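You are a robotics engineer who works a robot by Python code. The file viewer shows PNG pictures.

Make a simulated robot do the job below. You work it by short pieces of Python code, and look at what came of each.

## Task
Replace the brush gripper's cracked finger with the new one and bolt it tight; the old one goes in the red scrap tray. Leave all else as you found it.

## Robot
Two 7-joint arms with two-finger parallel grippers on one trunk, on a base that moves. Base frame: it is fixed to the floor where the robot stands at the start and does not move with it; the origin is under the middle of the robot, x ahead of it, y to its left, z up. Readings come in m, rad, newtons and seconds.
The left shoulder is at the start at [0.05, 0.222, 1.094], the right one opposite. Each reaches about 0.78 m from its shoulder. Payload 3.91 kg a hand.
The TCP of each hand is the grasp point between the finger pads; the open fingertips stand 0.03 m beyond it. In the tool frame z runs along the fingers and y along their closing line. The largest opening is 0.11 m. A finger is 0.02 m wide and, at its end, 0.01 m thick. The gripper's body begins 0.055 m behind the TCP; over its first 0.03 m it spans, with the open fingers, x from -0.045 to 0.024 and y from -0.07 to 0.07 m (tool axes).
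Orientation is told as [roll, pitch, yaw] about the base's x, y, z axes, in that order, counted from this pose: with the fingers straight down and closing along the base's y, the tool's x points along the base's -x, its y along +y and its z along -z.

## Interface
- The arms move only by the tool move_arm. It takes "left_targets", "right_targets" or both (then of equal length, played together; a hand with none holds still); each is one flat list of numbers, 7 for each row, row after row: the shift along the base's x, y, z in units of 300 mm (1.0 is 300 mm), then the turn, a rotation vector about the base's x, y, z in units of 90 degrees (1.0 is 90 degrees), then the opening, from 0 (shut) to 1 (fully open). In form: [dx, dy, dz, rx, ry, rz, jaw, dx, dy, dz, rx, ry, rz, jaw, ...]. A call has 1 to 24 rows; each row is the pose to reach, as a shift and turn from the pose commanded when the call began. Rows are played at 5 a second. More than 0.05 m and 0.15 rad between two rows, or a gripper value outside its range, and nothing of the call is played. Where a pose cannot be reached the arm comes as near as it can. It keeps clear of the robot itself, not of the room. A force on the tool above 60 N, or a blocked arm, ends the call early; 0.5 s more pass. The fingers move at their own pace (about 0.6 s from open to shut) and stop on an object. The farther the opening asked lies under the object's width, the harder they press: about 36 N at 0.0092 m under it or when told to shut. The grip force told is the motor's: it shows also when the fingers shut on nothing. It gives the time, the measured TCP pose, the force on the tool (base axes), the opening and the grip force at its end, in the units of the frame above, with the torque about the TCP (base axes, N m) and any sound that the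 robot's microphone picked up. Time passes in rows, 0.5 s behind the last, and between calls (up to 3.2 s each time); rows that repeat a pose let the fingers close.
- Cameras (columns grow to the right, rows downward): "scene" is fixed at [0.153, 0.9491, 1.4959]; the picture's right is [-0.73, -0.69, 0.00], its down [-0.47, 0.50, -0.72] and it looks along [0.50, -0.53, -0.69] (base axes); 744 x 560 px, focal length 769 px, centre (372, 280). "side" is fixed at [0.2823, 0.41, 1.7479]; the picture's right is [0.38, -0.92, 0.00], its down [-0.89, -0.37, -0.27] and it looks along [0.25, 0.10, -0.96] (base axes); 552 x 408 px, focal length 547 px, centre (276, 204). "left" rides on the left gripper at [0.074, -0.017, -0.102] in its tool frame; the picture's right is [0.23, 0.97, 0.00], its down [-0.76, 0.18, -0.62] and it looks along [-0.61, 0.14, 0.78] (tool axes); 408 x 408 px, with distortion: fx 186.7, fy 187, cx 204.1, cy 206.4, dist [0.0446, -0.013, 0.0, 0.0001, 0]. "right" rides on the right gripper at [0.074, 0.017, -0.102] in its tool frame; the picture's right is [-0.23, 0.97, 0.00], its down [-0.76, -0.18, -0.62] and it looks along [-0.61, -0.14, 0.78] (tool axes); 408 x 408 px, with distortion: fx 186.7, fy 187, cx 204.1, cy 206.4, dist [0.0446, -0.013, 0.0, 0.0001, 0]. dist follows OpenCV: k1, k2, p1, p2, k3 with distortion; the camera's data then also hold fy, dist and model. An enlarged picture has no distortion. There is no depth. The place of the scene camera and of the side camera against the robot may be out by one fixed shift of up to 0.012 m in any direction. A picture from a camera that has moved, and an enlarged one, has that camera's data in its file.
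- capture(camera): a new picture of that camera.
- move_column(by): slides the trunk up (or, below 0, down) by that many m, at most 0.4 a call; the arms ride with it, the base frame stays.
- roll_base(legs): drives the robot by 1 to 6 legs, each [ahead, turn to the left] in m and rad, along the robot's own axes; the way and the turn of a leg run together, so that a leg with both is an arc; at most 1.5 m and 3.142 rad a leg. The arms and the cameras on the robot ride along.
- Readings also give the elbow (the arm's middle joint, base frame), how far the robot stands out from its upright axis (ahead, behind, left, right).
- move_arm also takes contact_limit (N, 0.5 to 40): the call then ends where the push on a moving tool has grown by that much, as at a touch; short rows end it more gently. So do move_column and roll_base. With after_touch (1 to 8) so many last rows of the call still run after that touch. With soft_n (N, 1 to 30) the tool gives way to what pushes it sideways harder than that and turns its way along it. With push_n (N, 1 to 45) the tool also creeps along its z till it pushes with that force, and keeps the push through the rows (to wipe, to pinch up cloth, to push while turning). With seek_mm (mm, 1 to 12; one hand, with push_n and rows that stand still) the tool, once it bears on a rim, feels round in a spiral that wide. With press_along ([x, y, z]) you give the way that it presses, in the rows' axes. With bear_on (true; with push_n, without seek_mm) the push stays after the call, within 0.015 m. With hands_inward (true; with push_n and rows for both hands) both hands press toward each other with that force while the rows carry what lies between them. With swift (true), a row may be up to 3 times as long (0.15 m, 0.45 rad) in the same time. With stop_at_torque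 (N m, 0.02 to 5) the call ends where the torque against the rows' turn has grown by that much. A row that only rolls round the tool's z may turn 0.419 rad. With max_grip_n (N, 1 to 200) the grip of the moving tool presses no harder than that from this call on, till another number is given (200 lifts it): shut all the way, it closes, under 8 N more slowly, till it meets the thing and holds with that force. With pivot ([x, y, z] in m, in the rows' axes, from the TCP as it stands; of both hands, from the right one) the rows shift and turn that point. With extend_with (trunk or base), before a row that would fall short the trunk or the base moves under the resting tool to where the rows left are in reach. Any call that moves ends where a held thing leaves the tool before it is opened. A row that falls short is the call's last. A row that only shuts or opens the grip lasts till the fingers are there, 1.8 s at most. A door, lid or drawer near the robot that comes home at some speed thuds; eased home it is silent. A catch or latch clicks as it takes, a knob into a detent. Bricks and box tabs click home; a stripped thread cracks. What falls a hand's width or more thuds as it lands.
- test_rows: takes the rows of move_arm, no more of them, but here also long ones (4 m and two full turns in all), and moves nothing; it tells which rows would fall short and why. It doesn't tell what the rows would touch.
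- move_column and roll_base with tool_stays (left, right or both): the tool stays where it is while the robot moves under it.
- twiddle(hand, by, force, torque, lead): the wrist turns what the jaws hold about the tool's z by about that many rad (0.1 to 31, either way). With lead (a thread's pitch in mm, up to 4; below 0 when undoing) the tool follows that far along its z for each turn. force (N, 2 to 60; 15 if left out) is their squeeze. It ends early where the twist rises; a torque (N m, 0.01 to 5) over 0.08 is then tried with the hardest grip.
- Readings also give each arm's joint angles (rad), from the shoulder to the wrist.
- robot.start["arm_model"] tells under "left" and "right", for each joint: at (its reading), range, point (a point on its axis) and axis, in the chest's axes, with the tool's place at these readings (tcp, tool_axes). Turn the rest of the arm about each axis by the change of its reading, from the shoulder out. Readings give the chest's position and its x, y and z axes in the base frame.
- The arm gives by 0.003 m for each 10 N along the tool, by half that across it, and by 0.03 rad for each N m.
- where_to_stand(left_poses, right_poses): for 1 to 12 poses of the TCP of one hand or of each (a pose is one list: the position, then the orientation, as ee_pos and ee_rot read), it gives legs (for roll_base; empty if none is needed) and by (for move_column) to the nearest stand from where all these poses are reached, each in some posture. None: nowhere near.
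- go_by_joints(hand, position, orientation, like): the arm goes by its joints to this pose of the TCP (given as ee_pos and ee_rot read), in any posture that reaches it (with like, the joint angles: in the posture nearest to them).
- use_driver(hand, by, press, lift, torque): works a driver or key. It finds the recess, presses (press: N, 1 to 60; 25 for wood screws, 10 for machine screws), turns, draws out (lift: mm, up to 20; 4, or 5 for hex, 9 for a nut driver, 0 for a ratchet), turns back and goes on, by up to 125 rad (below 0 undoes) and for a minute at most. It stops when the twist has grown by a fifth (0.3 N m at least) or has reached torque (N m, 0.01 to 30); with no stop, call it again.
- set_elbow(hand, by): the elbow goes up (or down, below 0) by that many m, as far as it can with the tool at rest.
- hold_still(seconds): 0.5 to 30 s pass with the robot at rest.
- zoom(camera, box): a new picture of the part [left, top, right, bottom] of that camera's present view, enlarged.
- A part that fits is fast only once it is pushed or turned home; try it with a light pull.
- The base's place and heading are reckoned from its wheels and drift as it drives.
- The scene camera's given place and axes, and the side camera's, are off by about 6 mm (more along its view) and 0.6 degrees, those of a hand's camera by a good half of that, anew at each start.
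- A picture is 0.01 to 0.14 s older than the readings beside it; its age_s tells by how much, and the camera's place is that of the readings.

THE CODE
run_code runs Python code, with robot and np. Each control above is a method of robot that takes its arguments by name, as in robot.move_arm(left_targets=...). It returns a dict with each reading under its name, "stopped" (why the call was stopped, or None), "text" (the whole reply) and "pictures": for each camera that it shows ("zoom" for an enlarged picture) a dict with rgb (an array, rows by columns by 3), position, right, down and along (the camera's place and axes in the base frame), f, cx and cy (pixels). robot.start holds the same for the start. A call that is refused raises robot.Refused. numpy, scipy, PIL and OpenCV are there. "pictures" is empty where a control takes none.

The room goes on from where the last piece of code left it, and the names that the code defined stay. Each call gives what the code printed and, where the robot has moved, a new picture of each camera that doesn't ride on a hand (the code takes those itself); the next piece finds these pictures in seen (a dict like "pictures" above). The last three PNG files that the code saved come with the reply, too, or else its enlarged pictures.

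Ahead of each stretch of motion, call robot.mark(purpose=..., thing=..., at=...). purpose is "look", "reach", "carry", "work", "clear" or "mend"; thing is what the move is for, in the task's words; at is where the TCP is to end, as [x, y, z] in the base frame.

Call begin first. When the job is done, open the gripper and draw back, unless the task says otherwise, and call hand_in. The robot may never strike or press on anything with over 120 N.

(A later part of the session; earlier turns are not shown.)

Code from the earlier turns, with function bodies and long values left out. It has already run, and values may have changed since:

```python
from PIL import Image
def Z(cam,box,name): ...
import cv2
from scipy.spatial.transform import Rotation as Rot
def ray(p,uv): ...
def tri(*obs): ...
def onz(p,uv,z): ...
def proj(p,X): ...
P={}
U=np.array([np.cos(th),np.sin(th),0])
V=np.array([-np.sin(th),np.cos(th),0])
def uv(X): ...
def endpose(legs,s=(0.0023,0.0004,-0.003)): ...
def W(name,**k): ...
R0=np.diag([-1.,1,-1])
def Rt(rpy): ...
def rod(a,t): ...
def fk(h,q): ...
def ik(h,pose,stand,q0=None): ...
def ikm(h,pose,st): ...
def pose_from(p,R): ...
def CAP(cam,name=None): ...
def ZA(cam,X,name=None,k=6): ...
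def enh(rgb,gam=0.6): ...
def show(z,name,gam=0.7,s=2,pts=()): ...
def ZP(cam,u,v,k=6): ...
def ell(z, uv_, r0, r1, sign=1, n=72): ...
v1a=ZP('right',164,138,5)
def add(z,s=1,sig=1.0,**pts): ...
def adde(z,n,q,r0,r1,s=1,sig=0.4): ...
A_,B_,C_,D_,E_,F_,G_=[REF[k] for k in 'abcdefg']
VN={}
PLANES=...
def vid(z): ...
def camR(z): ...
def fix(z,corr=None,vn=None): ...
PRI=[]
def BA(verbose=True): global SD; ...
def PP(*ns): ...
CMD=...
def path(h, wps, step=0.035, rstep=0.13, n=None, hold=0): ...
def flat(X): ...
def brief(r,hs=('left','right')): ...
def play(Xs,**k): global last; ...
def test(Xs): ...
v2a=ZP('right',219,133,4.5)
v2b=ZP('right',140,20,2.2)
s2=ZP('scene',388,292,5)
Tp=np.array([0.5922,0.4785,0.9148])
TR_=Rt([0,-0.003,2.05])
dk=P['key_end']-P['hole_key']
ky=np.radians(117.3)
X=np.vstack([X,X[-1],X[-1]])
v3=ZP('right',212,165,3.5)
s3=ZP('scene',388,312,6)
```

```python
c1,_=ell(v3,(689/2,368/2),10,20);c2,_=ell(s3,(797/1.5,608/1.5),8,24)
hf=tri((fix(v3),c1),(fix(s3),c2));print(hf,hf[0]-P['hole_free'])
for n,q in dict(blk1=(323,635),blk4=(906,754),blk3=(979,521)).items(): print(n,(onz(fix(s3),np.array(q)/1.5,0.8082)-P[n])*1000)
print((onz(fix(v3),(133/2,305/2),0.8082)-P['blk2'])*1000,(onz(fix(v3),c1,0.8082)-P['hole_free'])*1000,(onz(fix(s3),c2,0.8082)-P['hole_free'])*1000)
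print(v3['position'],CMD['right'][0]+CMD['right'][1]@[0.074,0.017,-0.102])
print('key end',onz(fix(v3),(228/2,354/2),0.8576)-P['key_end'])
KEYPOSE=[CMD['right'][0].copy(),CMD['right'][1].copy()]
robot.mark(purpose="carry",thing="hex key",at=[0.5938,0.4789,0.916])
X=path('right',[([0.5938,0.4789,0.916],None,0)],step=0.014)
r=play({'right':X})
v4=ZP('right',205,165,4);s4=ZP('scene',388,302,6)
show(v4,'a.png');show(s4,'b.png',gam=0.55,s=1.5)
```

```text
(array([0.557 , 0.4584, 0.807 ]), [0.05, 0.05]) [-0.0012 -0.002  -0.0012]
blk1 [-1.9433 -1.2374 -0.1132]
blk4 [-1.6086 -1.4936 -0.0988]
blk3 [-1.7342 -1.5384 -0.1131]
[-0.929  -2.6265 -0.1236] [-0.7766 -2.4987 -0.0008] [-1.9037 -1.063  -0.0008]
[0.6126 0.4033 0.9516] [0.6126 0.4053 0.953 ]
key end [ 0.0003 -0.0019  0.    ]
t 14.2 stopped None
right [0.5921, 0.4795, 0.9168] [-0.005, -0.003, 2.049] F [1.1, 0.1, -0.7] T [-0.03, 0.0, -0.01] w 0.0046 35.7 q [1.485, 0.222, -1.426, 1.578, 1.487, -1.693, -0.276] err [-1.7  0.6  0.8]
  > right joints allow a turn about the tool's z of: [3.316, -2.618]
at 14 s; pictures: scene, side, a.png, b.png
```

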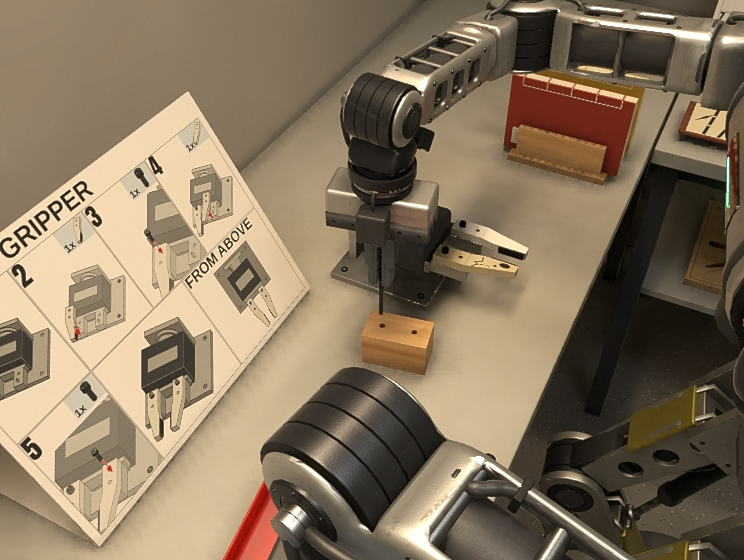

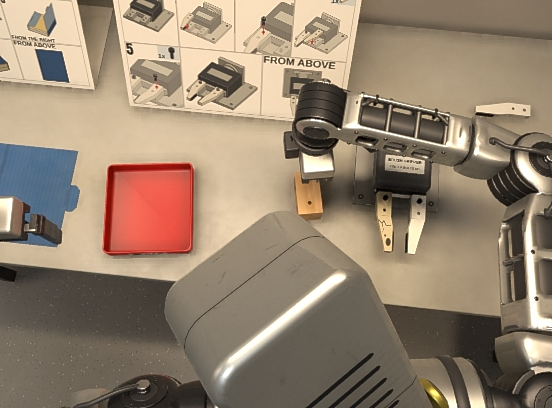

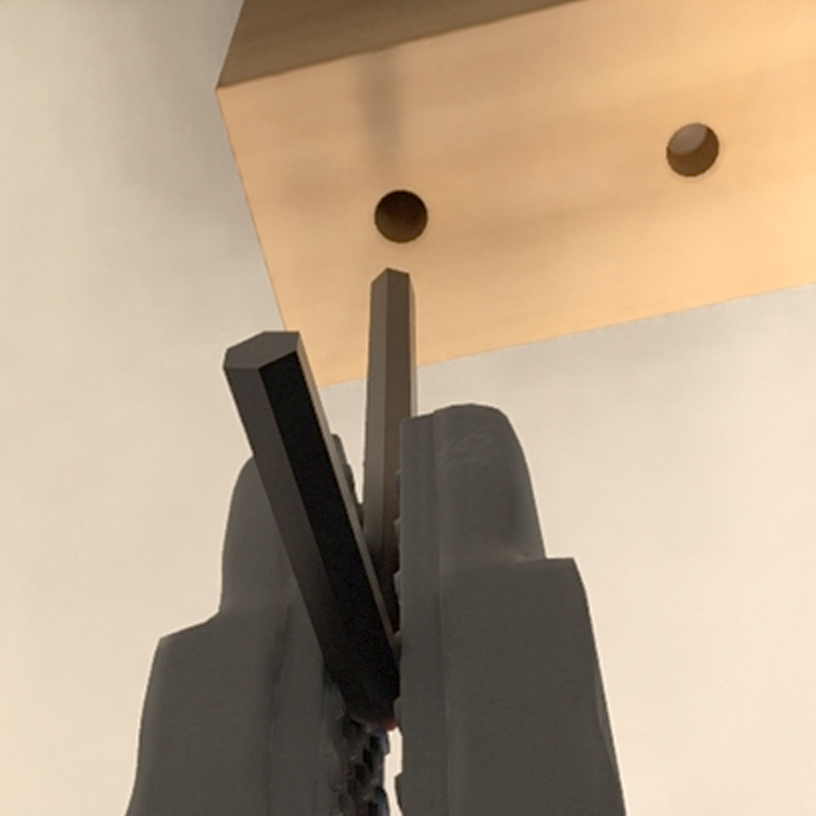

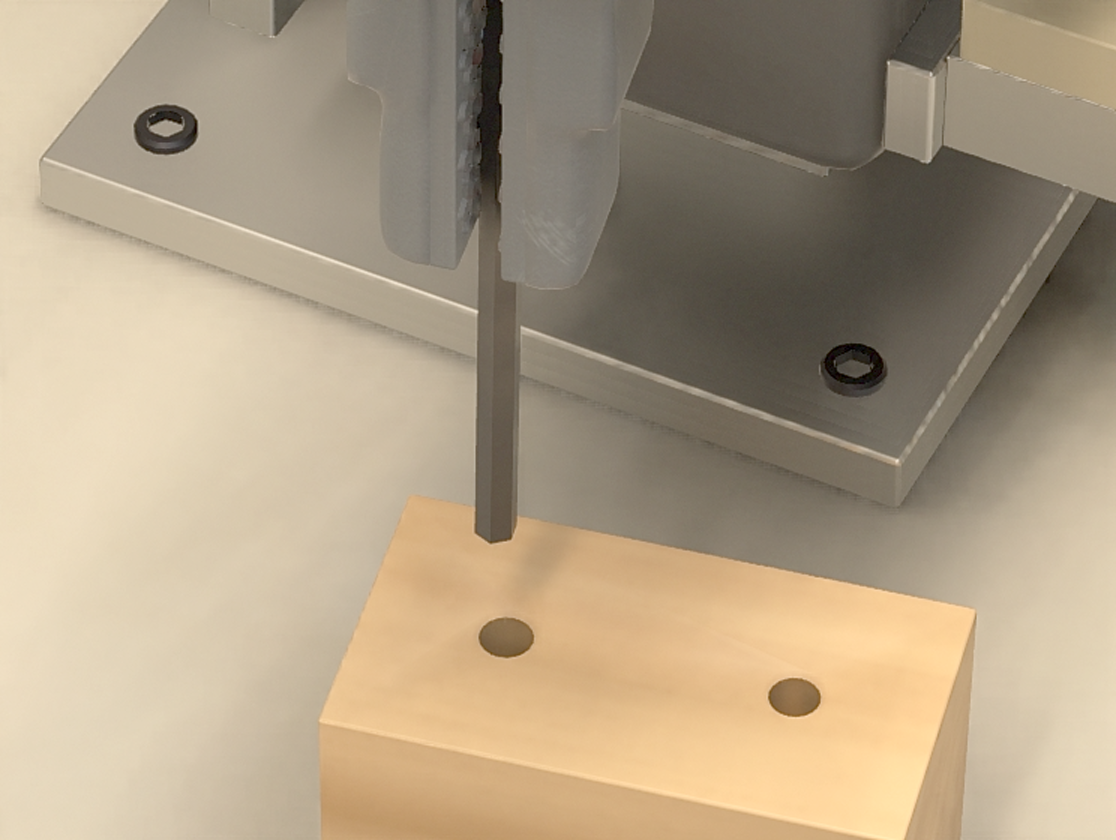

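```python
adde(v4,'hole_key2',(401,216),9,18,s=2);adde(v4,'hole_free2',(692,150),11,18,s=2);adde(s4,'hole_key2',(506,637),8,24,s=1.5);adde(s4,'hole_free2',(794,697),8,24,s=1.5)
adde(v3,'hole_free2',(689,368),12,20,s=2);add(v3,s=2,blk2_2=(133,305));add(v4,s=2,blk2_2=(216,89));add(s4,s=1.5,blk2_2=(411,495))
PLANES[1]+=['hole_key2','hole_free2','blk2_2']
add(v4,s=2,tip4=(392.5,288));add(s4,s=1.5,tip4=(496.5,529))
BA();PP('hole_key','hole_key2','hole_free2','tip4','bolt_old')
print(v4['position'],CMD['right'][0]+CMD['right'][1]@[0.074,0.017,-0.102])
CAMOFF={'right':np.array([0.074,0.017,-0.102]),'left':np.array([0.074,-0.017,-0.102])}
RCT={}
for h,sg in (('right',1),('left',-1)):
    al=np.array([-0.6069,-0.1425*sg,0.7819]);al/=np.linalg.norm(al);rt=np.cross([0,0,-1],al);rt/=np.linalg.norm(rt);RCT[h]=np.array([rt,np.cross(al,rt),al]).T
print(RCT['right'].T)
def tcp_of(z):
    n_=VN.get(vid(z),np.zeros(6));R=camR(z);pos=z['position']+R@n_[:3];R=R@Rot.from_rotvec(n_[3:]).as_matrix()@RCT[z['cam']].T
    return pos-R@CAMOFF[z['cam']],R
for z in (v1a,v2a,v3,v4):
    t_,R_=tcp_of(z);print(t_,Rot.from_matrix(R_@R0.T).as_euler('xyz'),VN[vid(z)]*1000)
t_,R_=tcp_of(v4);TIP=R_.T@(P['tip4']-t_);print('tip',TIP,'vs cmd',P['tip4']-CMD['right'][0])
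```

```text
hole_key2 [401.1103 216.7199] (26.6, 26.8, 98, 0.03)
hole_free2 [692.7411 150.0689] (25.1, 28.3, 40, 0.05)
hole_key2 [506.3783 637.6143] (26.8, 36.9, 90, 0.06)
hole_free2 [794.624  697.4842] (25.9, 35.1, 93, 0.06)
hole_free2 [689.6909 368.5062] (26.9, 32.2, 58, 0.04)
scene [-5.1  0.1 -1.1  2.8 -2.5  3.6] [3.1 2.1 5.9 2.1 3.5 3.3]
side [ -1.7  -4.9 -19.3  -1.7  -0.3   2.2] [3.9 2.8 6.4 2.7 3.9 4.3]
right [ 1.1 -1.4  2.3 -5.1  0.6 -1. ] [0.7 0.9 1.5 2.4 3.  3.6]
left [-0. -0.  0. -0.  0.  0.] [2.5 2.5 4.  5.  5.  5. ]
rms 0.38820702287024295
hole_key [0.5939 0.4788 0.8078] [0.4 0.5 1.2]
hole_key2 [0.5925 0.4778 0.8078] [0.4 0.5 1.2]
hole_free2 [0.5567 0.4592 0.8078] [0.5 0.6 1.2]
tip4 [0.5932 0.4792 0.8296] [0.5 0.5 1.2]
bolt_old [0.6109 0.3362 0.8316] [0.9 1.3 1.4]
[0.6121 0.4057 1.017 ] [0.6126 0.4053 1.018 ]
[[-0.2286  0.9735  0.    ]
 [-0.7612 -0.1787 -0.6234]
 [-0.6069 -0.1425  0.7819]]
[0.543  0.5185 0.9661] [-0.0005  0.0002  0.4288] [ 0.0737 -0.3839  0.2813 -0.0268 -0.0258  0.0151]
[0.5924 0.4784 0.914 ] [ 0.0025 -0.002   2.0499] [-0.133   0.1956 -0.1825 -0.155   0.0249 -0.1849]
[0.5934 0.4781 0.8502] [-0.0019 -0.0028  2.0502] [-0.0168  1.0275  0.3409 -0.3218 -0.0633  0.1795]
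[0.593  0.4788 0.9152] [-0.0018 -0.0045  2.051 ] [ 0.1185 -0.758  -0.4107  0.3923  0.0805 -0.0342]
tip [ 0.0001 -0.0002  0.0856] vs cmd [-0.0006  0.0003 -0.0864]
at 14 s; pictures: none, as the robot has not moved
```

```python
robot.mark(purpose="carry",thing="hex key to the cracked finger's bolt",at=[0.6114,0.336,0.926])
X=path('right',[([0.5975,0.45,0.935],None,0),([0.609,0.355,0.94],None,0),([0.6114,0.336,0.926],None,0)],step=0.025)
test({'right':X})
r=play({'right':X})
v5=ZP('right',203,150,5);s5=ZP('scene',455,243,6);v5b=ZP('right',262,135,3.2)
show(v5,'a.png',gam=0.45);show(s5,'b.png',gam=0.5,s=1.5);show(v5b,'c.png')
```

```text
every row is in reach
t 16.5 stopped None
right [0.6093, 0.3358, 0.9259] [0.003, -0.003, 2.05] F [0.0, 0.5, 0.2] T [-0.02, 0.03, 0.0] w 0.0046 36.5 q [1.442, 0.7, -1.34, 2.014, 1.546, -1.744, -0.323] err [-2.1 -0.2 -0.1]
  > right joints allow a turn about the tool's z of: [3.316, -2.618]
at 16 s; pictures: scene, side, a.png, b.png, c.png
```

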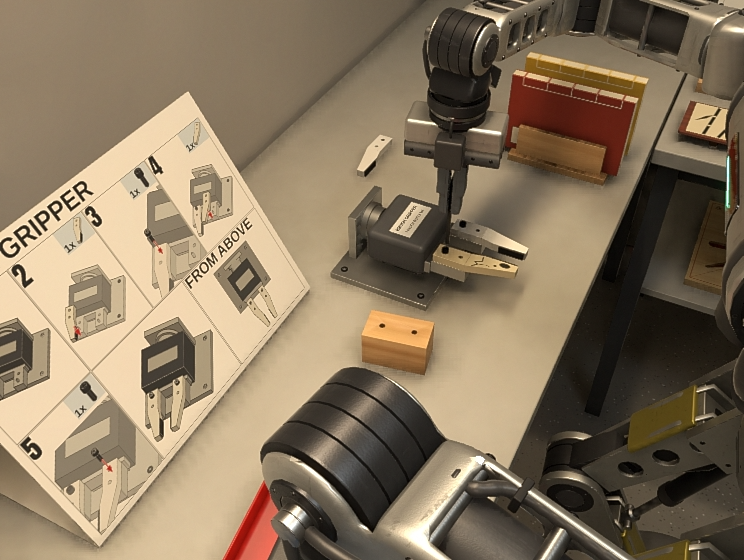

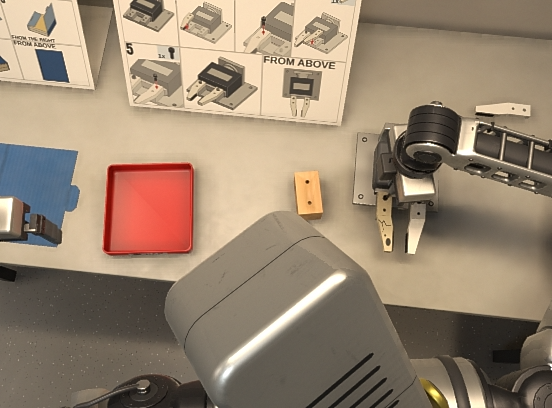

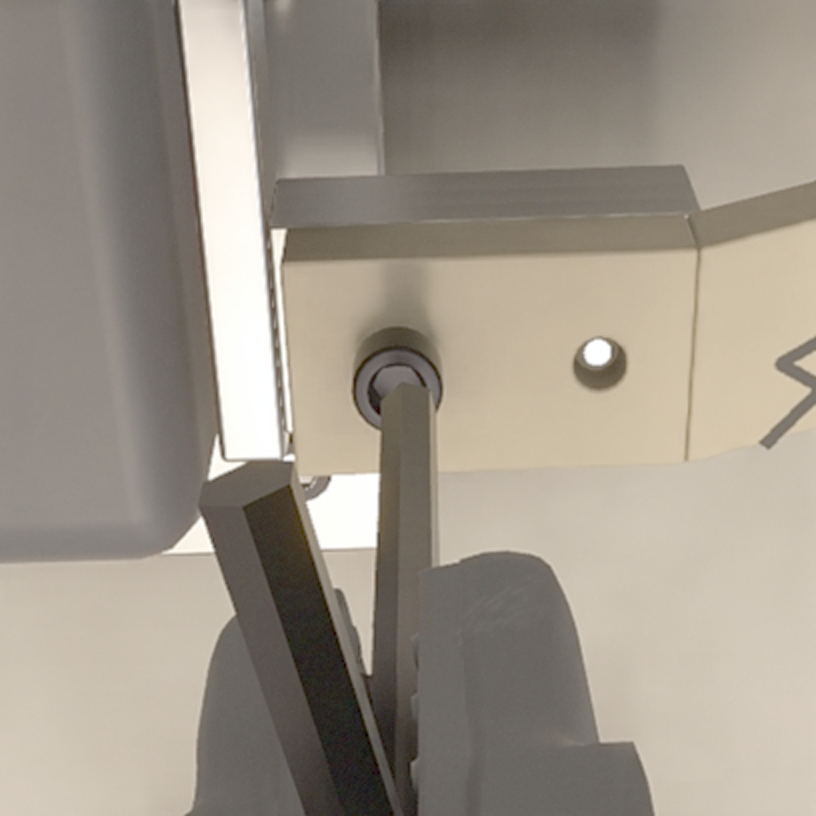

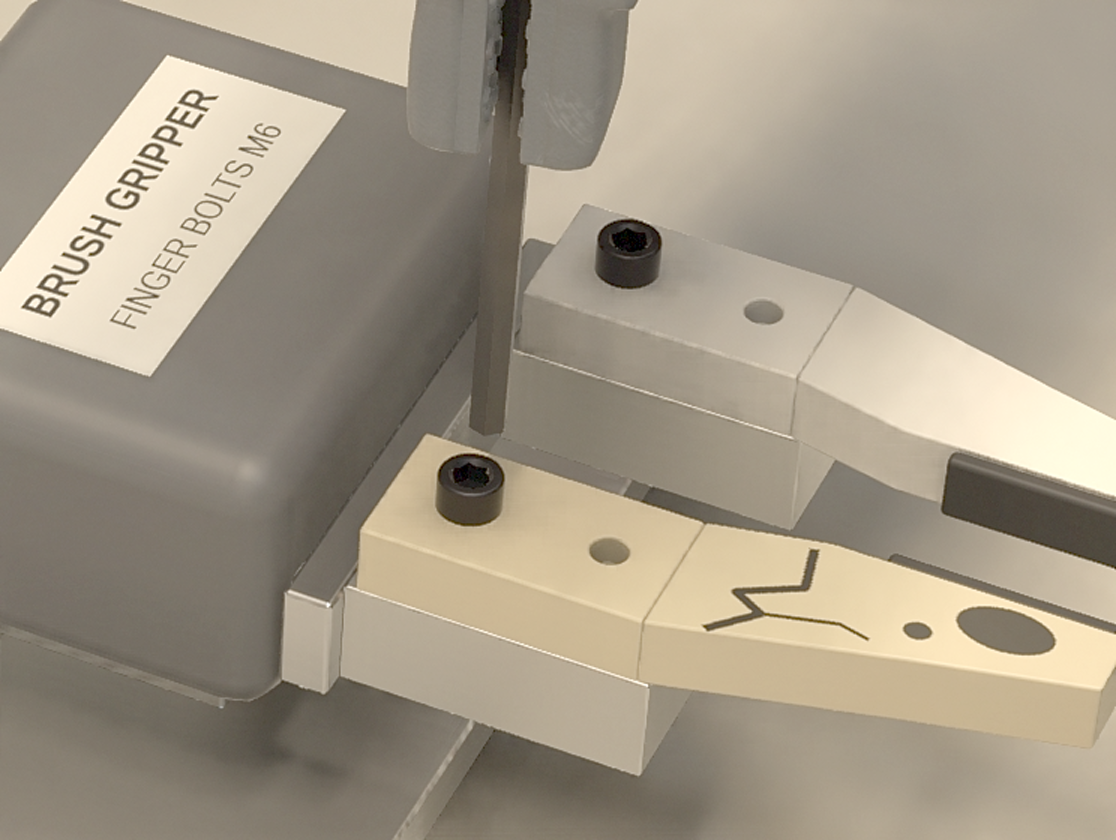

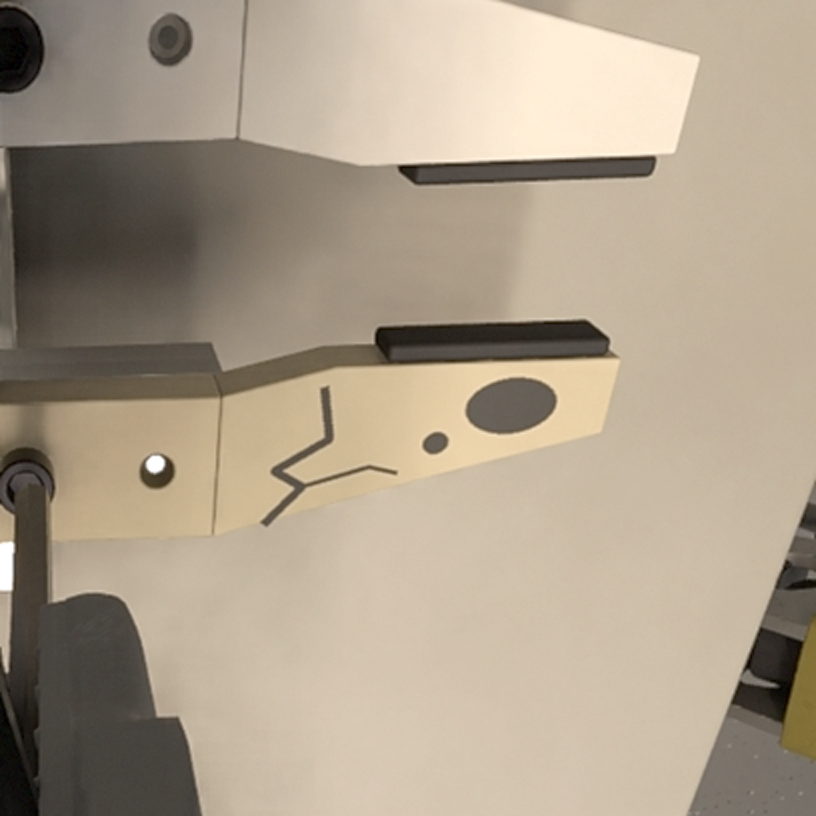

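```python
def remap(zf,q,zt): # same direction in the camera, other zoom
    return np.array([(q[0]-zf['cx'])/zf['f']*zt['f']+zt['cx'],(q[1]-zf['cy'])/zf['f']*zt['f']+zt['cy']])
print(remap(v4,(388/2,267/2),v5)*2,remap(v4,(392.5/2,288/2),v5)*2)
add(v5,s=2,bolt_old=(397.5,388),old_backR=(283,262),old_midR=(698,248),old_midL=(687,461),tip5=remap(v4,(392.5/2,288/2),v5)*2)
adde(v5b,'dot',(435,443),3,10,s=2);adde(v5b,'spot',(511,405),9,26,s=2);adde(v5b,'pin_good',(170,39),9,17,s=2);add(v5,s=2,pin_old=(600,363.5));add(v5b,s=2,old_tipR=(619,357),old_tipL=(601,433),good_tipR=(699,57))
add(s5,s=1.5,bolt_old=(470.5,474),tip5=(487,423.5),lab_fl=(151,376),lab_fr=(346,110),lab_br=(166,56))
BA();PP('bolt_old','pin_old','pin_good','tip5','new_pin')
print('tip-bolt',(P['tip5']-P['bolt_old'])*1000)
t_,R_=tcp_of(v5);print(t_,Rot.from_matrix(R_@R0.T).as_euler('xyz'),R_.T@(P['tip5']-t_))
d_=P['bolt_old']-P['pin_old'];print(np.degrees(np.arctan2(d_[1],d_[0])),d_)
d_=P['pin_old']-P['pin_good'];print(np.degrees(np.arctan2(d_[1],d_[0]))-90,d_)
```

```text
[403.1509 381.106 ] [408.7399 407.1878]
dot [435.5605 443.2273] (10.3, 13.2, 64, 0.05)
spot [511.2511 405.8003] (27.5, 45.9, 80, 0.05)
pin_good [170.4736  40.2287] (21.9, 26.2, 11, 0.09)
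scene [-4.5  0.4  9.6  3.  -3.2  3.5] [2.5 1.9 3.8 1.9 2.7 2.5]
side [-2.7 -4.7 -6.9 -0.7  0.9  1.8] [3.4 2.6 3.8 2.5 3.5 3.1]
right [ 0.9 -1.6  4.  -6.2  1.6 -1.1] [0.7 0.9 1.3 2.3 2.5 2.7]
left [ 0.  0.  0. -0.  0. -0.] [2.5 2.5 4.  5.  5.  5. ]
rms 0.40080223667631026
bolt_old [0.6107 0.3385 0.8325] [0.6 0.7 1.2]
pin_old [0.5895 0.3326 0.8269] [0.6 0.8 1.2]
pin_good [0.6063 0.2751 0.8269] [0.8 1.  1.2]
tip5 [0.61   0.3367 0.8415] [0.6 0.8 1.2]
new_pin [0.8983 0.1625 0.7733] [2.  1.8 1.7]
tip-bolt [-0.7251 -1.8621  9.0325]
[0.6099 0.3361 0.9269] [ 0.0006 -0.002   2.0523] [-0.0003 -0.0004  0.0854]
15.765742659524882 [0.0212 0.006  0.0056]
16.239612457750567 [-0.0167  0.0574 -0.0001]
at 16 s; pictures: none, as the robot has not moved
```

```python
tg=CMD['right'][0]+[0.0007,0.0019,-0.004]
robot.mark(purpose="work",thing="cracked finger's bolt (undo with hex key)",at=[float(x) for x in tg])
r=play({'right':path('right',[(tg,None,0)],n=2)})
KEYBOLT=[CMD['right'][0].copy(),CMD['right'][1].copy()]
v6=ZP('right',203,150,5);s6=ZP('scene',455,243,6)
r=robot.use_driver(hand='right',by=-16,press=10,lift=5);last=r
CMD['right']=[np.array(r['right_ee_pos']),Rt(r['right_ee_rot']),0]
brief(r,['right'])
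v7=ZP('right',203,165,4);s7=ZP('scene',455,243,6)
show(v7,'a.png',gam=0.45);show(s7,'b.png',gam=0.5,s=1.5);show(s6,'c.png',gam=0.5,s=1.5)
```

```text
t 17.3 stopped None
right [0.6113, 0.3373, 0.9235] [0.003, -0.001, 2.049] F [0.0, 0.2, -1.0] T [-0.03, -0.02, -0.01] w 0.0046 36.2 q [1.436, 0.695, -1.346, 2.004, 1.536, -1.737, -0.326] err [-0.8 -0.6  1.5]
  > right joints allow a turn about the tool's z of: [3.316, -2.618]
t 74.0 stopped None
right [0.6108, 0.337, 0.9233] [0.003, 0.0, -2.446] F [-0.5, -0.3, -0.1] T [0.02, -0.01, 0.04] w 0.0046 35.9 q [1.393, 0.684, -1.297, 2.007, 1.511, -1.777, -2.112] err [0. 0. 0.]
  > turned: -11.484
at 74 s; pictures: scene, side, a.png, b.png, c.png
```

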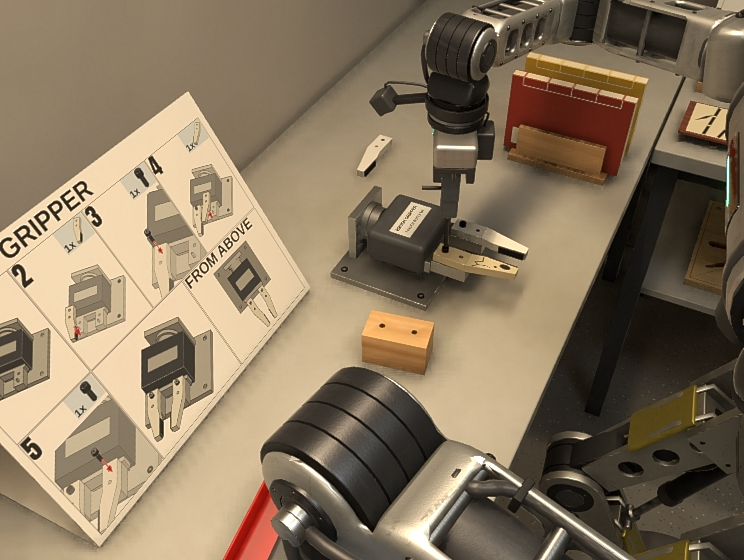

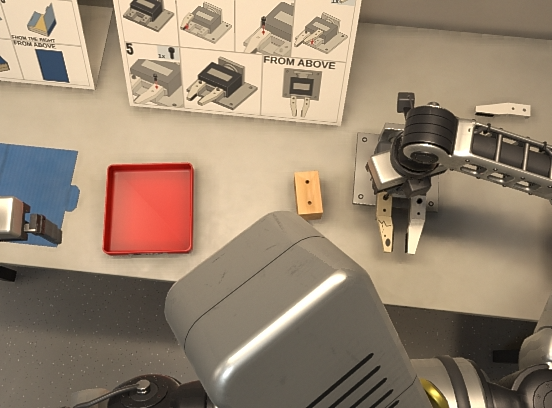

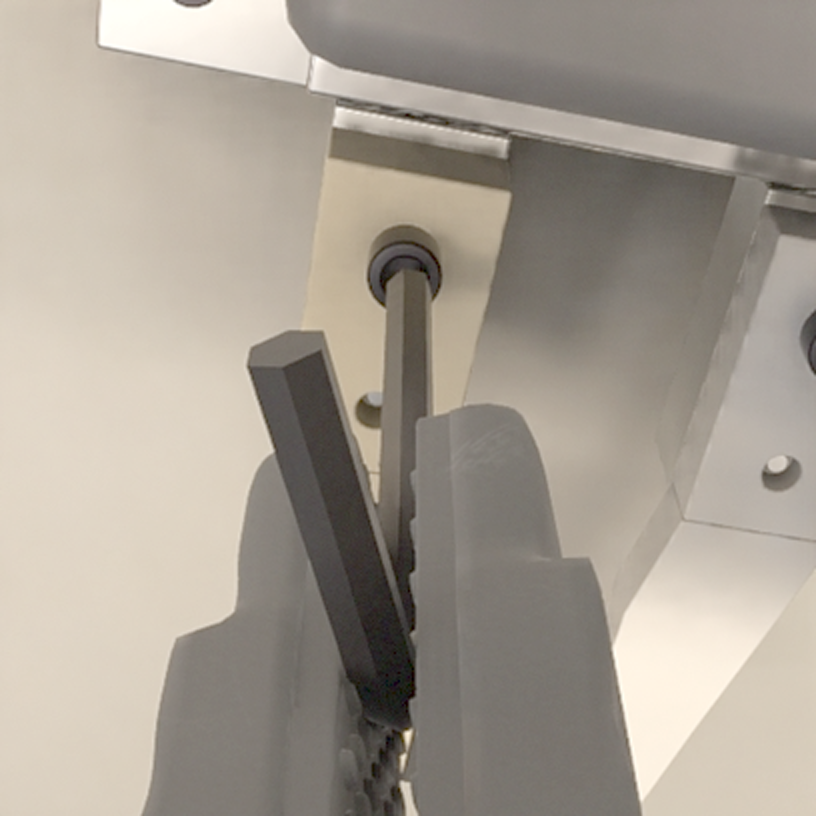

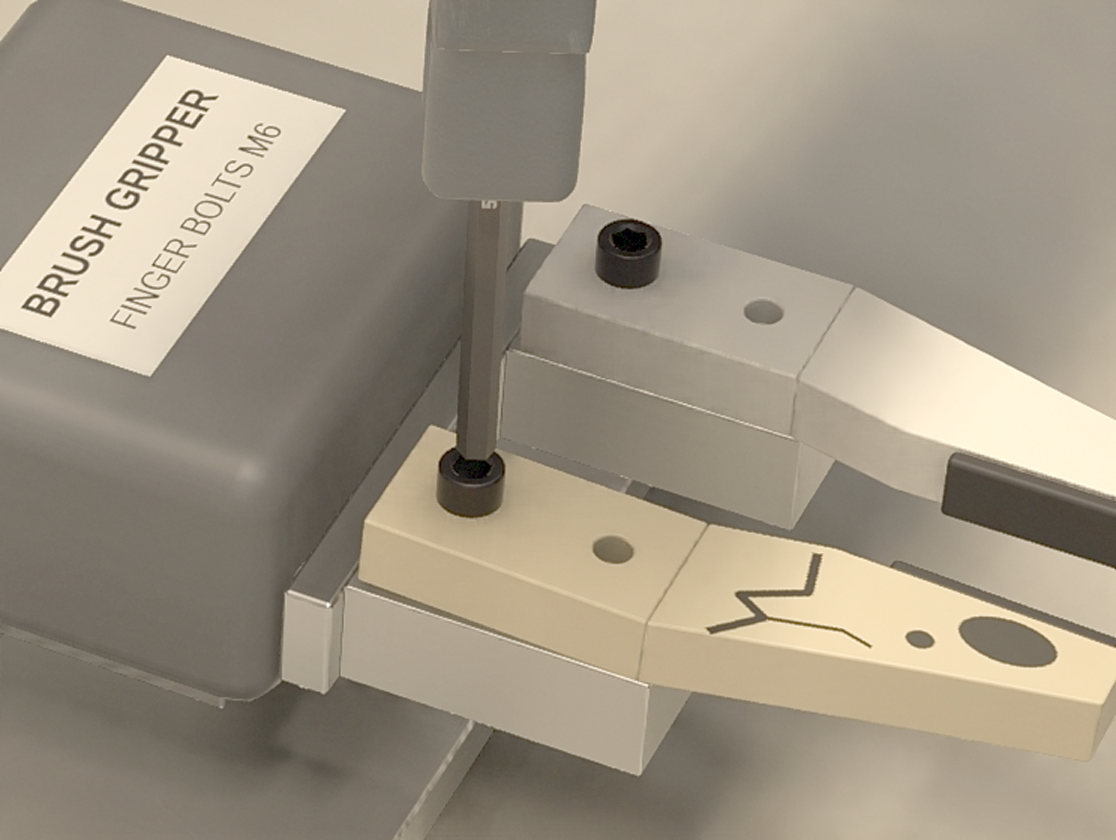

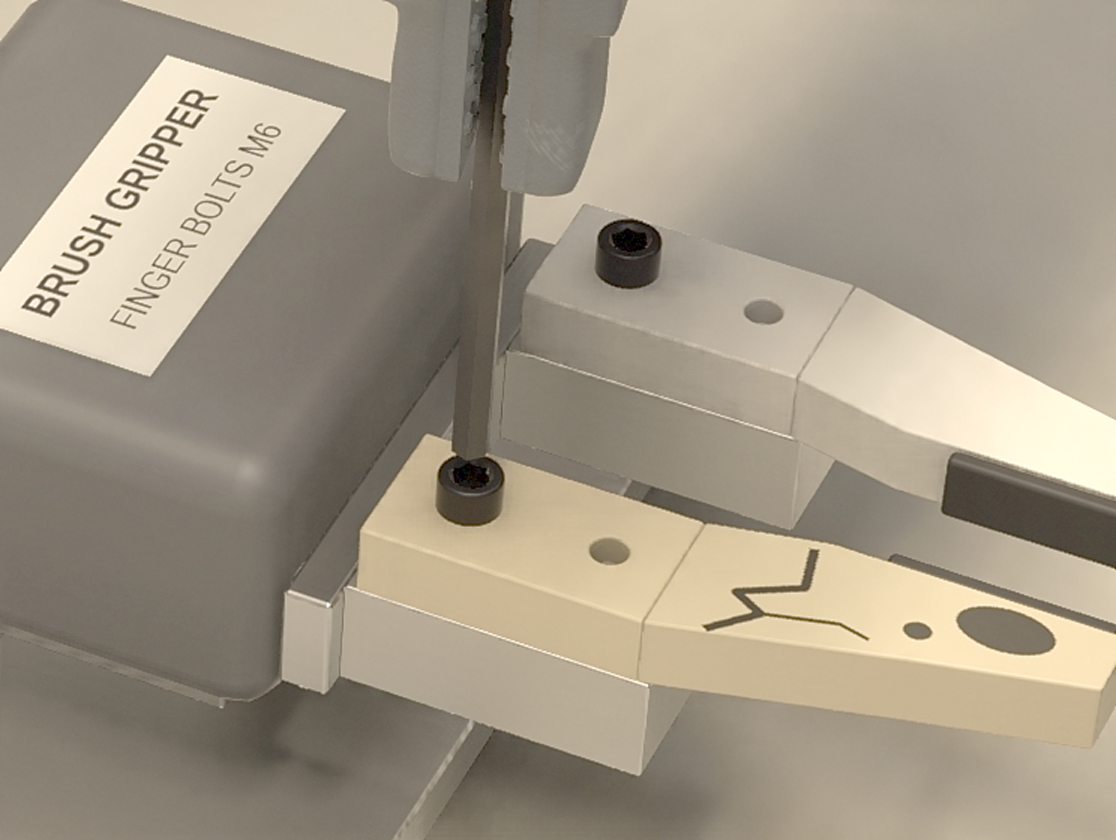

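```python
p7,_=CAP('right');p7['cam']='right'
for n in ['pin_good','pl_fl','sc_fl','good_tipR','hole_key2','hole_free2']: print(n,proj(fix(p7),P[n]))
def look(cam,n,k=6):
    p,_=CAP(cam);p['cam']=cam;u,v=proj(fix(p),P[n] if isinstance(n,str) else n);z=ZP(cam,u,v,k);return z,proj(fix(z),P[n] if isinstance(n,str) else n)
zs=[look('right',n) for n in ['pin_good','hole_key2','hole_free2','sc_fl']]
def mosaic(zs,name,gam=0.6):
    ims=[]
    for z,q in zs:
        im=enh(z['rgb'],gam).copy();cv2.drawMarker(im,(int(q[0]),int(q[1])),(0,255,0),cv2.MARKER_CROSS,6,1);ims.append(im);print(q)
    Image.fromarray(np.hstack(ims)).save(name)
mosaic(zs,'a.png');show(p7,'b.png')
print('tip vertex now vs before',remap(v4,(388/2,267/2),v7)*2)
```

```text
pin_good [249.2101 173.483 ]
pl_fl [163.1114 119.5004]
sc_fl [175.1347 109.8829]
good_tipR [229.1074 218.2989]
hole_key2 [61.0525 88.6854]
hole_free2 [ 79.8164 132.4515]
[206.051  206.4392]
[203.3022 201.6281]
[201.6742 206.5191]
[205.1389 201.2588]
tip vertex now vs before [404.0084 267.113 ]
at 74 s; pictures: a.png, b.png
```

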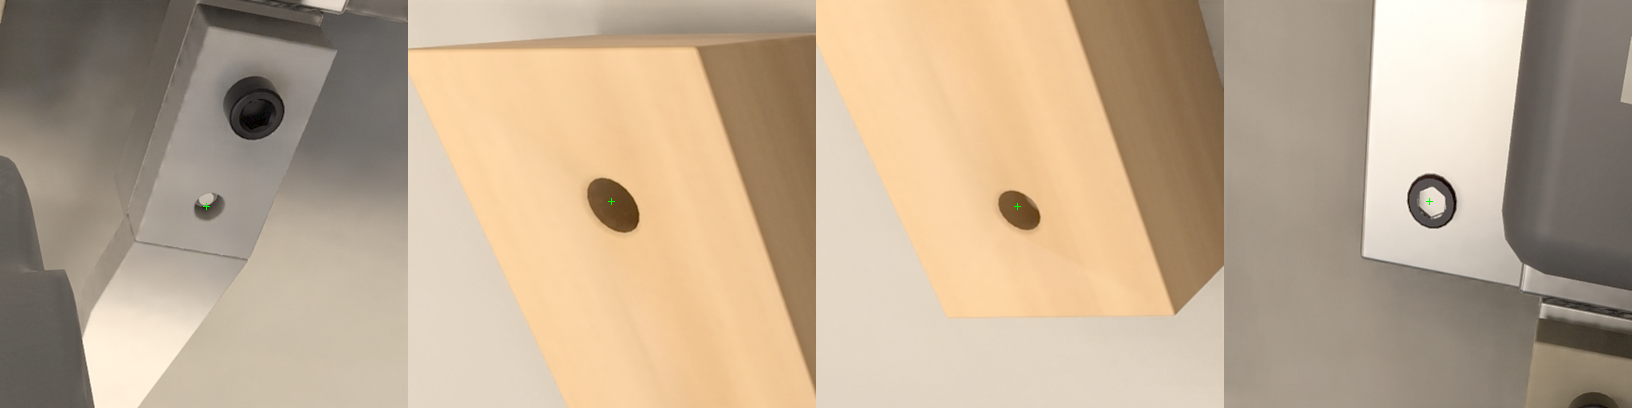

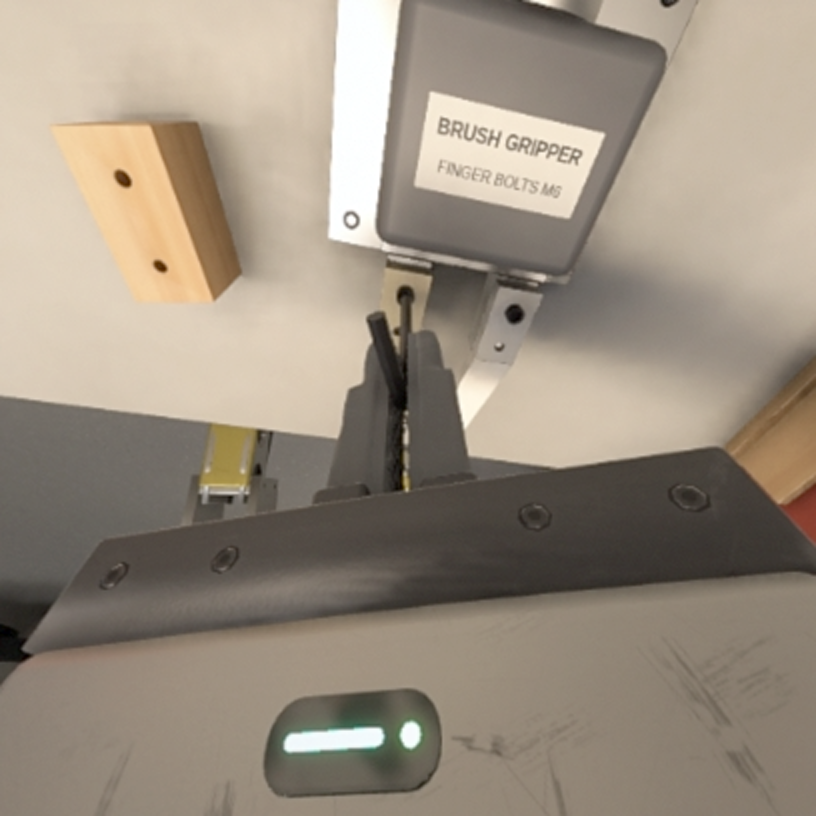

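```python
add(zs[0][0],pin_good=(209.3,206.8),good_backR=(337,50));adde(zs[1][0],'hole_key2',(205,205),15,35);adde(zs[2][0],'hole_free2',(203,210),12,28);add(zs[3][0],sc_fl=(208,201.5),pl_fl=(138,257));add(zs[1][0],blk2_2=(288,47))
BA();PP('bolt_old','pin_old','hole_key2','tip4')
t_,R_=tcp_of(v7);print(t_,Rot.from_matrix(R_@R0.T).as_euler('xyz'),CMD['right'][0])
CMD['right'][0]=t_
t4,_=tcp_of(v4);off=t4-P['tip4'];print(off)
tg=P['hole_key2']+off+[0,0,0.005];print(tg)
robot.mark(purpose="carry",thing="hex key back to its block",at=[float(tg[0]),float(tg[1]),0.852])
Rk=Rt([0,-0.002,2.05])
X=path('right',[(t_+[0,0.004,0.016],rod([0,0,1],-0.1)@CMD['right'][1],0),(tg+[0,-0.012,0.022],rod([0,0,1],0.1)@Rk,0),(tg,Rk,0)],step=0.02)
test({'right':X})
r=play({'right':X})
v8=ZP('right',215,150,4.5);s8=ZP('scene',388,312,6)
show(v8,'a.png',gam=0.55);show(s8,'b.png',gam=0.55,s=1.5)
```

```text
hole_key2 [205.3179 205.2946] (40.6, 63.9, 138, 0.07)
hole_free2 [203.3368 210.2994] (32.1, 48.0, 130, 0.08)
scene [-3.2 -0.3  8.   2.2 -4.5  4.2] [2.2 1.8 3.1 1.8 2.3 2.2]
side [-2.8 -3.7 -8.4  0.3  1.   1.9] [3.2 2.3 3.2 2.3 3.2 2.7]
right [ 0.7 -1.8  3.6 -6.9  2.  -0.4] [0.5 0.8 1.  2.  2.2 2.2]
left [-0. -0.  0.  0. -0.  0.] [2.5 2.5 4.  5.  5.  5. ]
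rms 0.40917404417801995
bolt_old [0.6109 0.3382 0.8321] [0.4 0.5 1.2]
pin_old [0.5897 0.3322 0.8265] [0.4 0.5 1.1]
hole_key2 [0.5924 0.4783 0.8088] [0.3 0.3 1.1]
tip4 [0.5931 0.4796 0.8304] [0.4 0.4 1.1]
[0.611  0.3375 0.9221] [ 0.0017 -0.     -2.4448] [0.6108 0.337  0.9233]
[-0.0002 -0.0004  0.085 ]
[0.5922 0.4778 0.8988]
every row is in reach
t 77.7 stopped None
right [0.5907, 0.4772, 0.8992] [-0.002, -0.004, 2.054] F [-0.1, 0.0, -0.4] T [0.02, 0.0, 0.02] w 0.0046 36.0 q [1.433, 0.223, -1.415, 1.59, 1.436, -1.693, -0.279] err [-1.5 -0.6  0.4]
  > right joints allow a turn about the tool's z of: [3.316, -2.618]
at 78 s; pictures: scene, side, a.png, b.png
```

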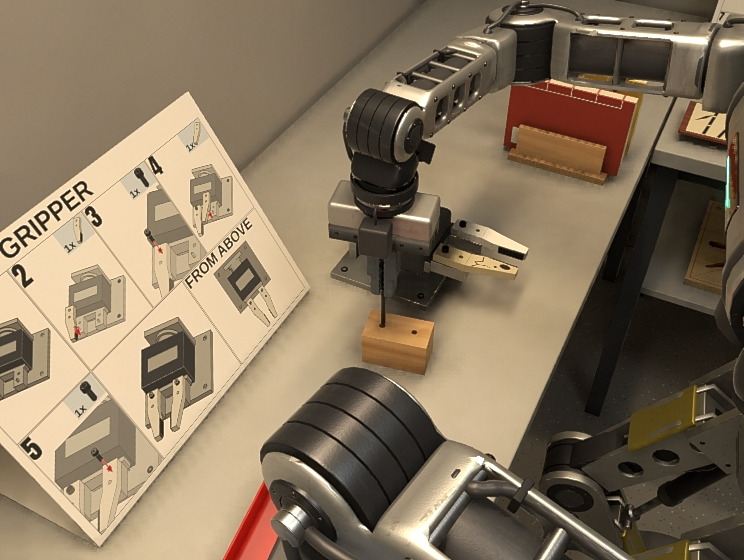

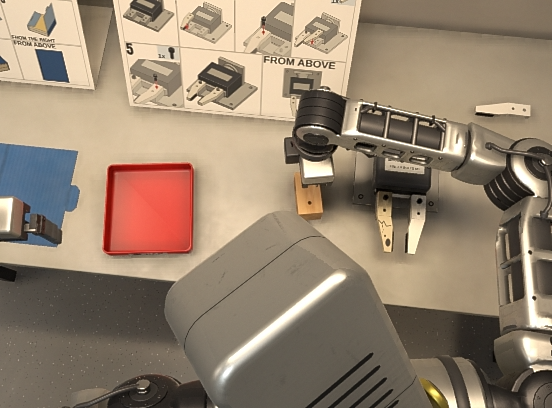

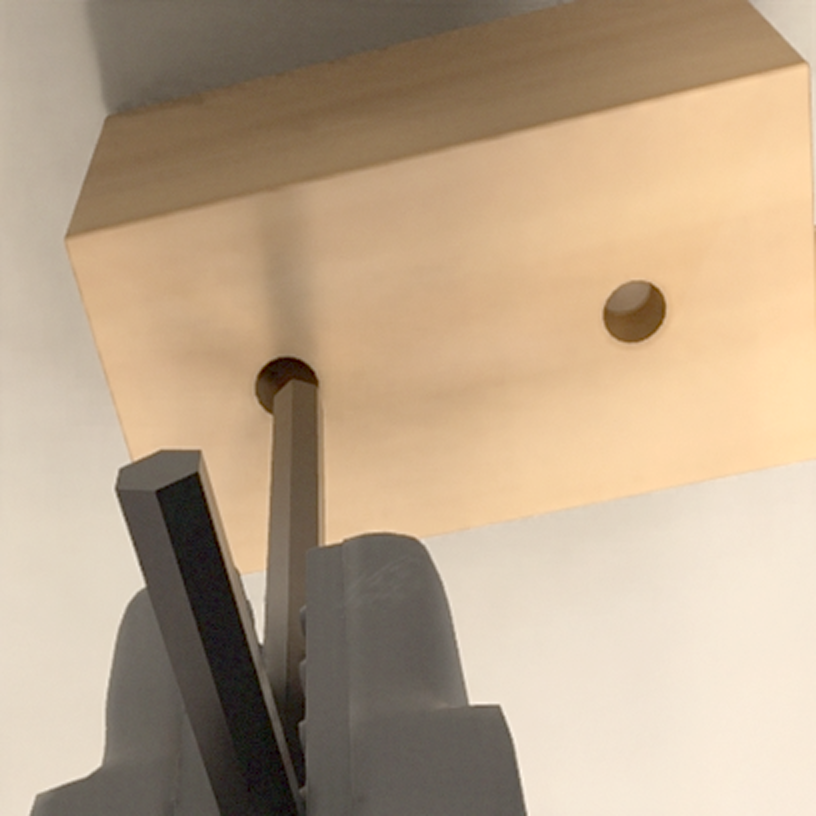

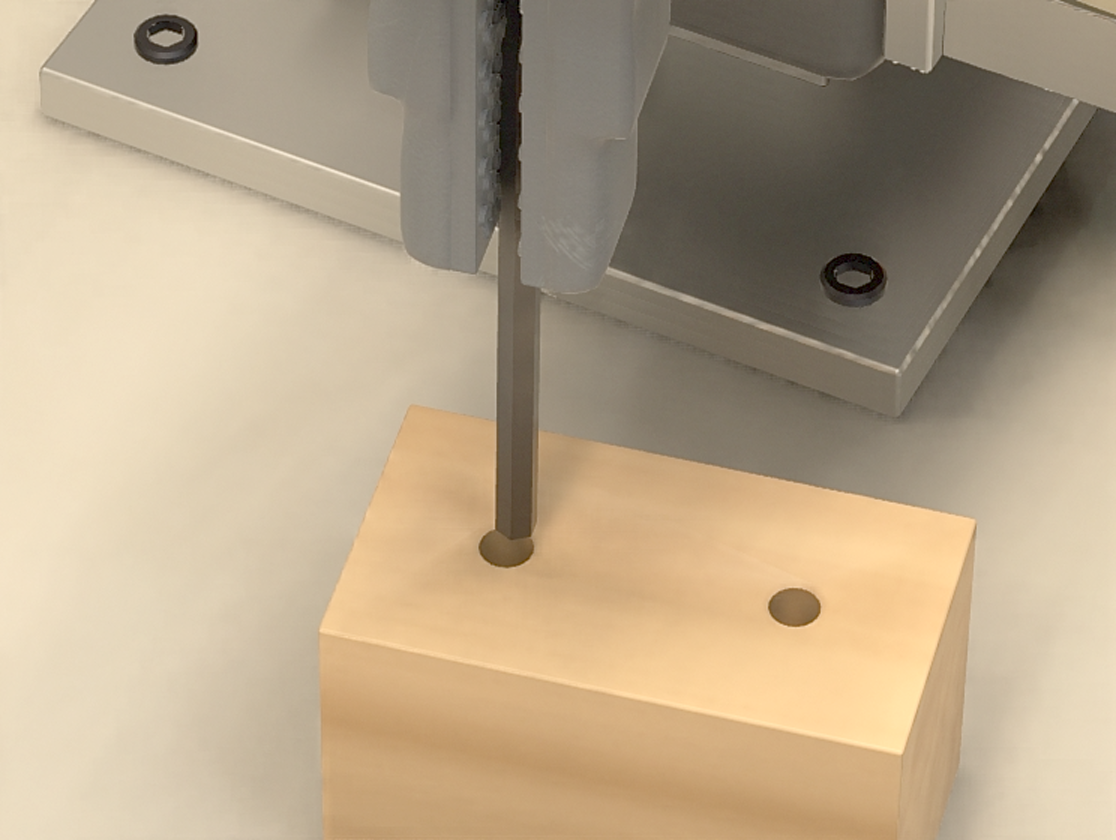

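```python
def rel(ref,*views):
    # views: (picture, pixel of ref, pixel of thing); gives thing - ref
    o=[]
    for z,qr,qt in views:
        fz=fix(z);o_,d_=ray(fz,qr);e_=(P[ref]-o_);e_=e_-d_*(e_@d_);fz['position']=fz['position']+e_;o.append((fz,qt))
    X,res=tri(*o);return X-P[ref],res
def tipin(z): return remap(v4,(392.5/2,288/2),z)
print(remap(v4,(388/2,267/2),v8)*2)
d_,res=rel('hole_key2',(v8,np.array((286.5,386.5))/2,tipin(v8)+[0.3,0.3]),(s8,np.array((506.4,547.6))/1.5,np.array((516.8,526.5))/1.5));print(d_*1000,res)
c0=CMD['right'][0];xy=c0[:2]-d_[:2]
X=np.array([[*(-d_[:2]),dz,0,0,0,0] for dz in [-0.001,-0.003,-0.007,-0.015,-0.025,-0.035,-0.043,-0.0475]])
r=play({'right':X},contact_limit=6)
s9=ZP('scene',388,312,6);show(s9,'b.png',gam=0.55,s=1.5)
```

```text
[292.078  378.9469]
[-1.3571 -0.4081  4.8403] [0.11, 0.11]
t 80.2 stopped None
right [0.5929, 0.4769, 0.8531] [-0.002, -0.004, 2.056] F [0.1, -0.2, 0.6] T [0.01, 0.01, 0.02] w 0.0046 35.9 q [1.354, 0.227, -1.468, 1.567, 1.358, -1.62, -0.304] err [-0.7 -1.3  1.8]
  > right joints allow a turn about the tool's z of: [3.491, -2.618]
at 80 s; pictures: scene, side, b.png
```

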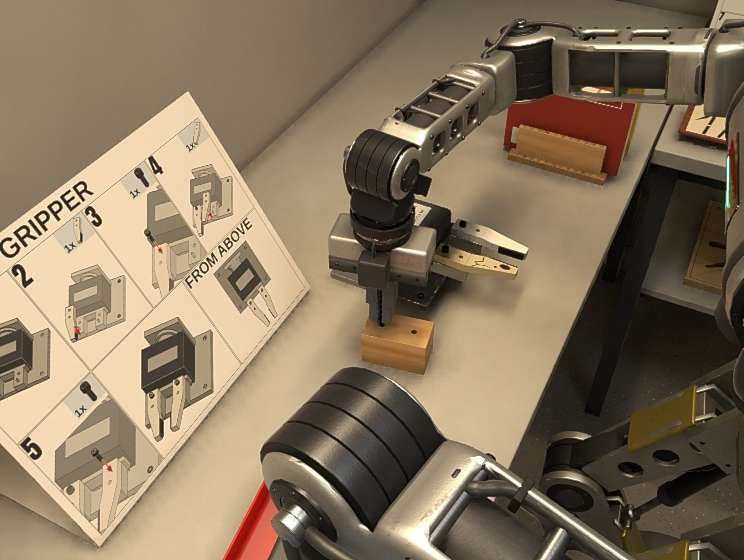

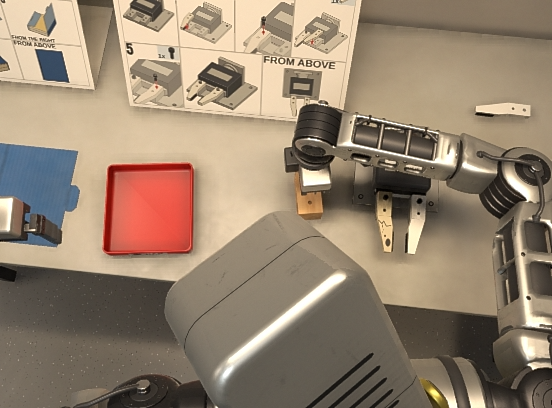

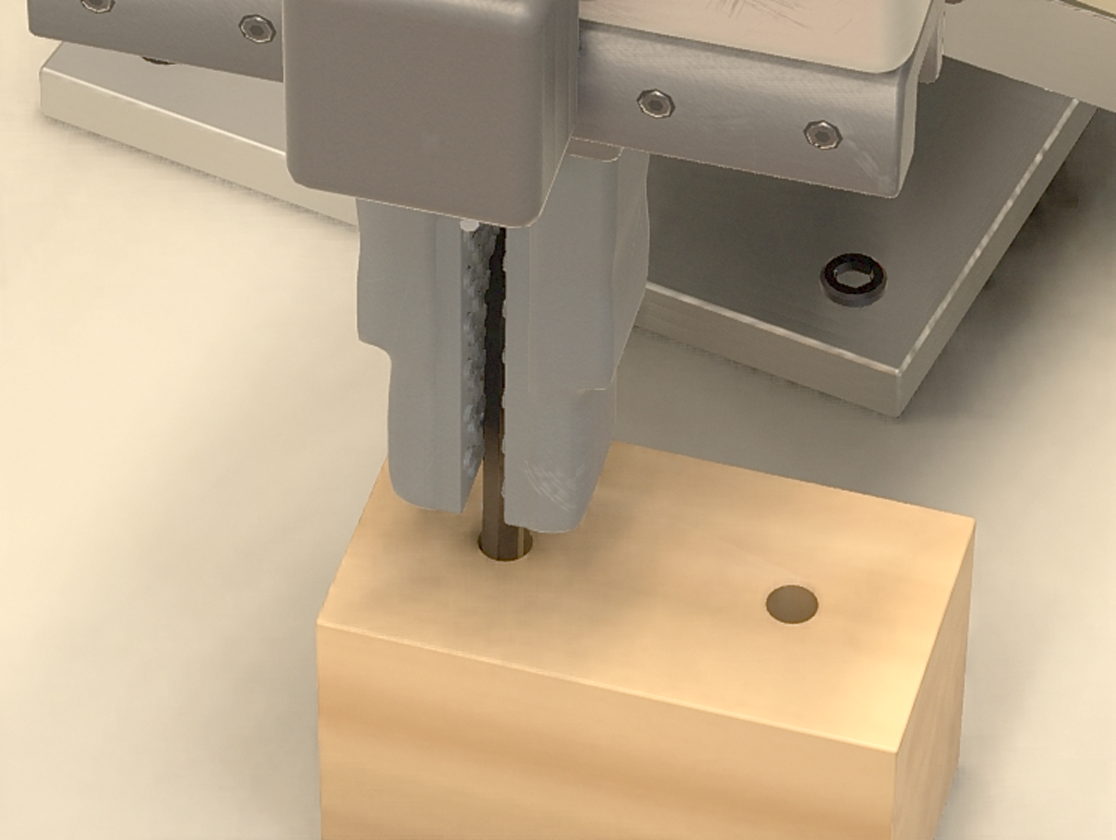

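```python
def W3(u,v,z): return u*U+v*V+np.array([0,0,z])
c0=CMD['right'][0].copy();KEYPOSE=[c0+[0,0,-0.0015],CMD['right'][1].copy()]
RW=W3(0.66,-0.05,0.98)
Xa=np.array([[0,0,-0.0015,0,0,0,0],[0,0,-0.0015,0,0,0,0.022]])
CMD['right'][2]=0.022
Xb=path('right',[(c0+[0,0,0.05],None,0.022),(c0+[0.008,-0.04,0.09],rod([0,0,1],-0.15)@CMD['right'][1],0.03),(RW,Rt([0,0,np.radians(56)]),0.04)],n=14)
XR=np.vstack([Xa,Xb]);XR=np.vstack([XR]+[XR[-1:]]*(24-len(XR)))
LB=np.array([0.6109,0.3382,0.878]);RL=Rt([0,0,np.radians(-29)])
XL=path('left',[(LB+[-0.02,0.04,0.06],RL,0.024),(LB,RL,0.02)],n=21,step=0.04)
XL=np.vstack([np.tile([0,0,0,0,0,0,0.11],(3,1)),XL])
print([round(float(np.linalg.norm((CMD['left'][0]+l[:3]-c0-r_[:3])[:2])),2) for l,r_ in zip(XL,XR)])
print(np.linalg.norm(np.diff(XL[:,:3],axis=0),axis=1).max(),np.linalg.norm(np.diff(XR[:,:3],axis=0),axis=1).max(),np.linalg.norm(np.diff(XR[:,3:6],axis=0),axis=1).max())
test({'right':XR,'left':XL})
```

```text
[0.46, 0.46, 0.46, 0.44, 0.42, 0.4, 0.39, 0.38, 0.37, 0.36, 0.36, 0.36, 0.36, 0.37, 0.38, 0.37, 0.34, 0.32, 0.29, 0.27, 0.25, 0.23, 0.21, 0.21]
0.039838887893773794 0.038063936885291284 0.11036102394320713
left hand would fall short: row 14, 15, 16, 17, 18, 19, 20, 21, 22, 23, 24 (row 14: joint 1, 2 at its end (1 is at the shoulder); short by 0.003 m and 0.0 rad; the last pose is in reach with the trunk moved by -0.25 m; with extend_with the robot looks for a place from which the rows are in reach)
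at 80 s; pictures: scene, side
```

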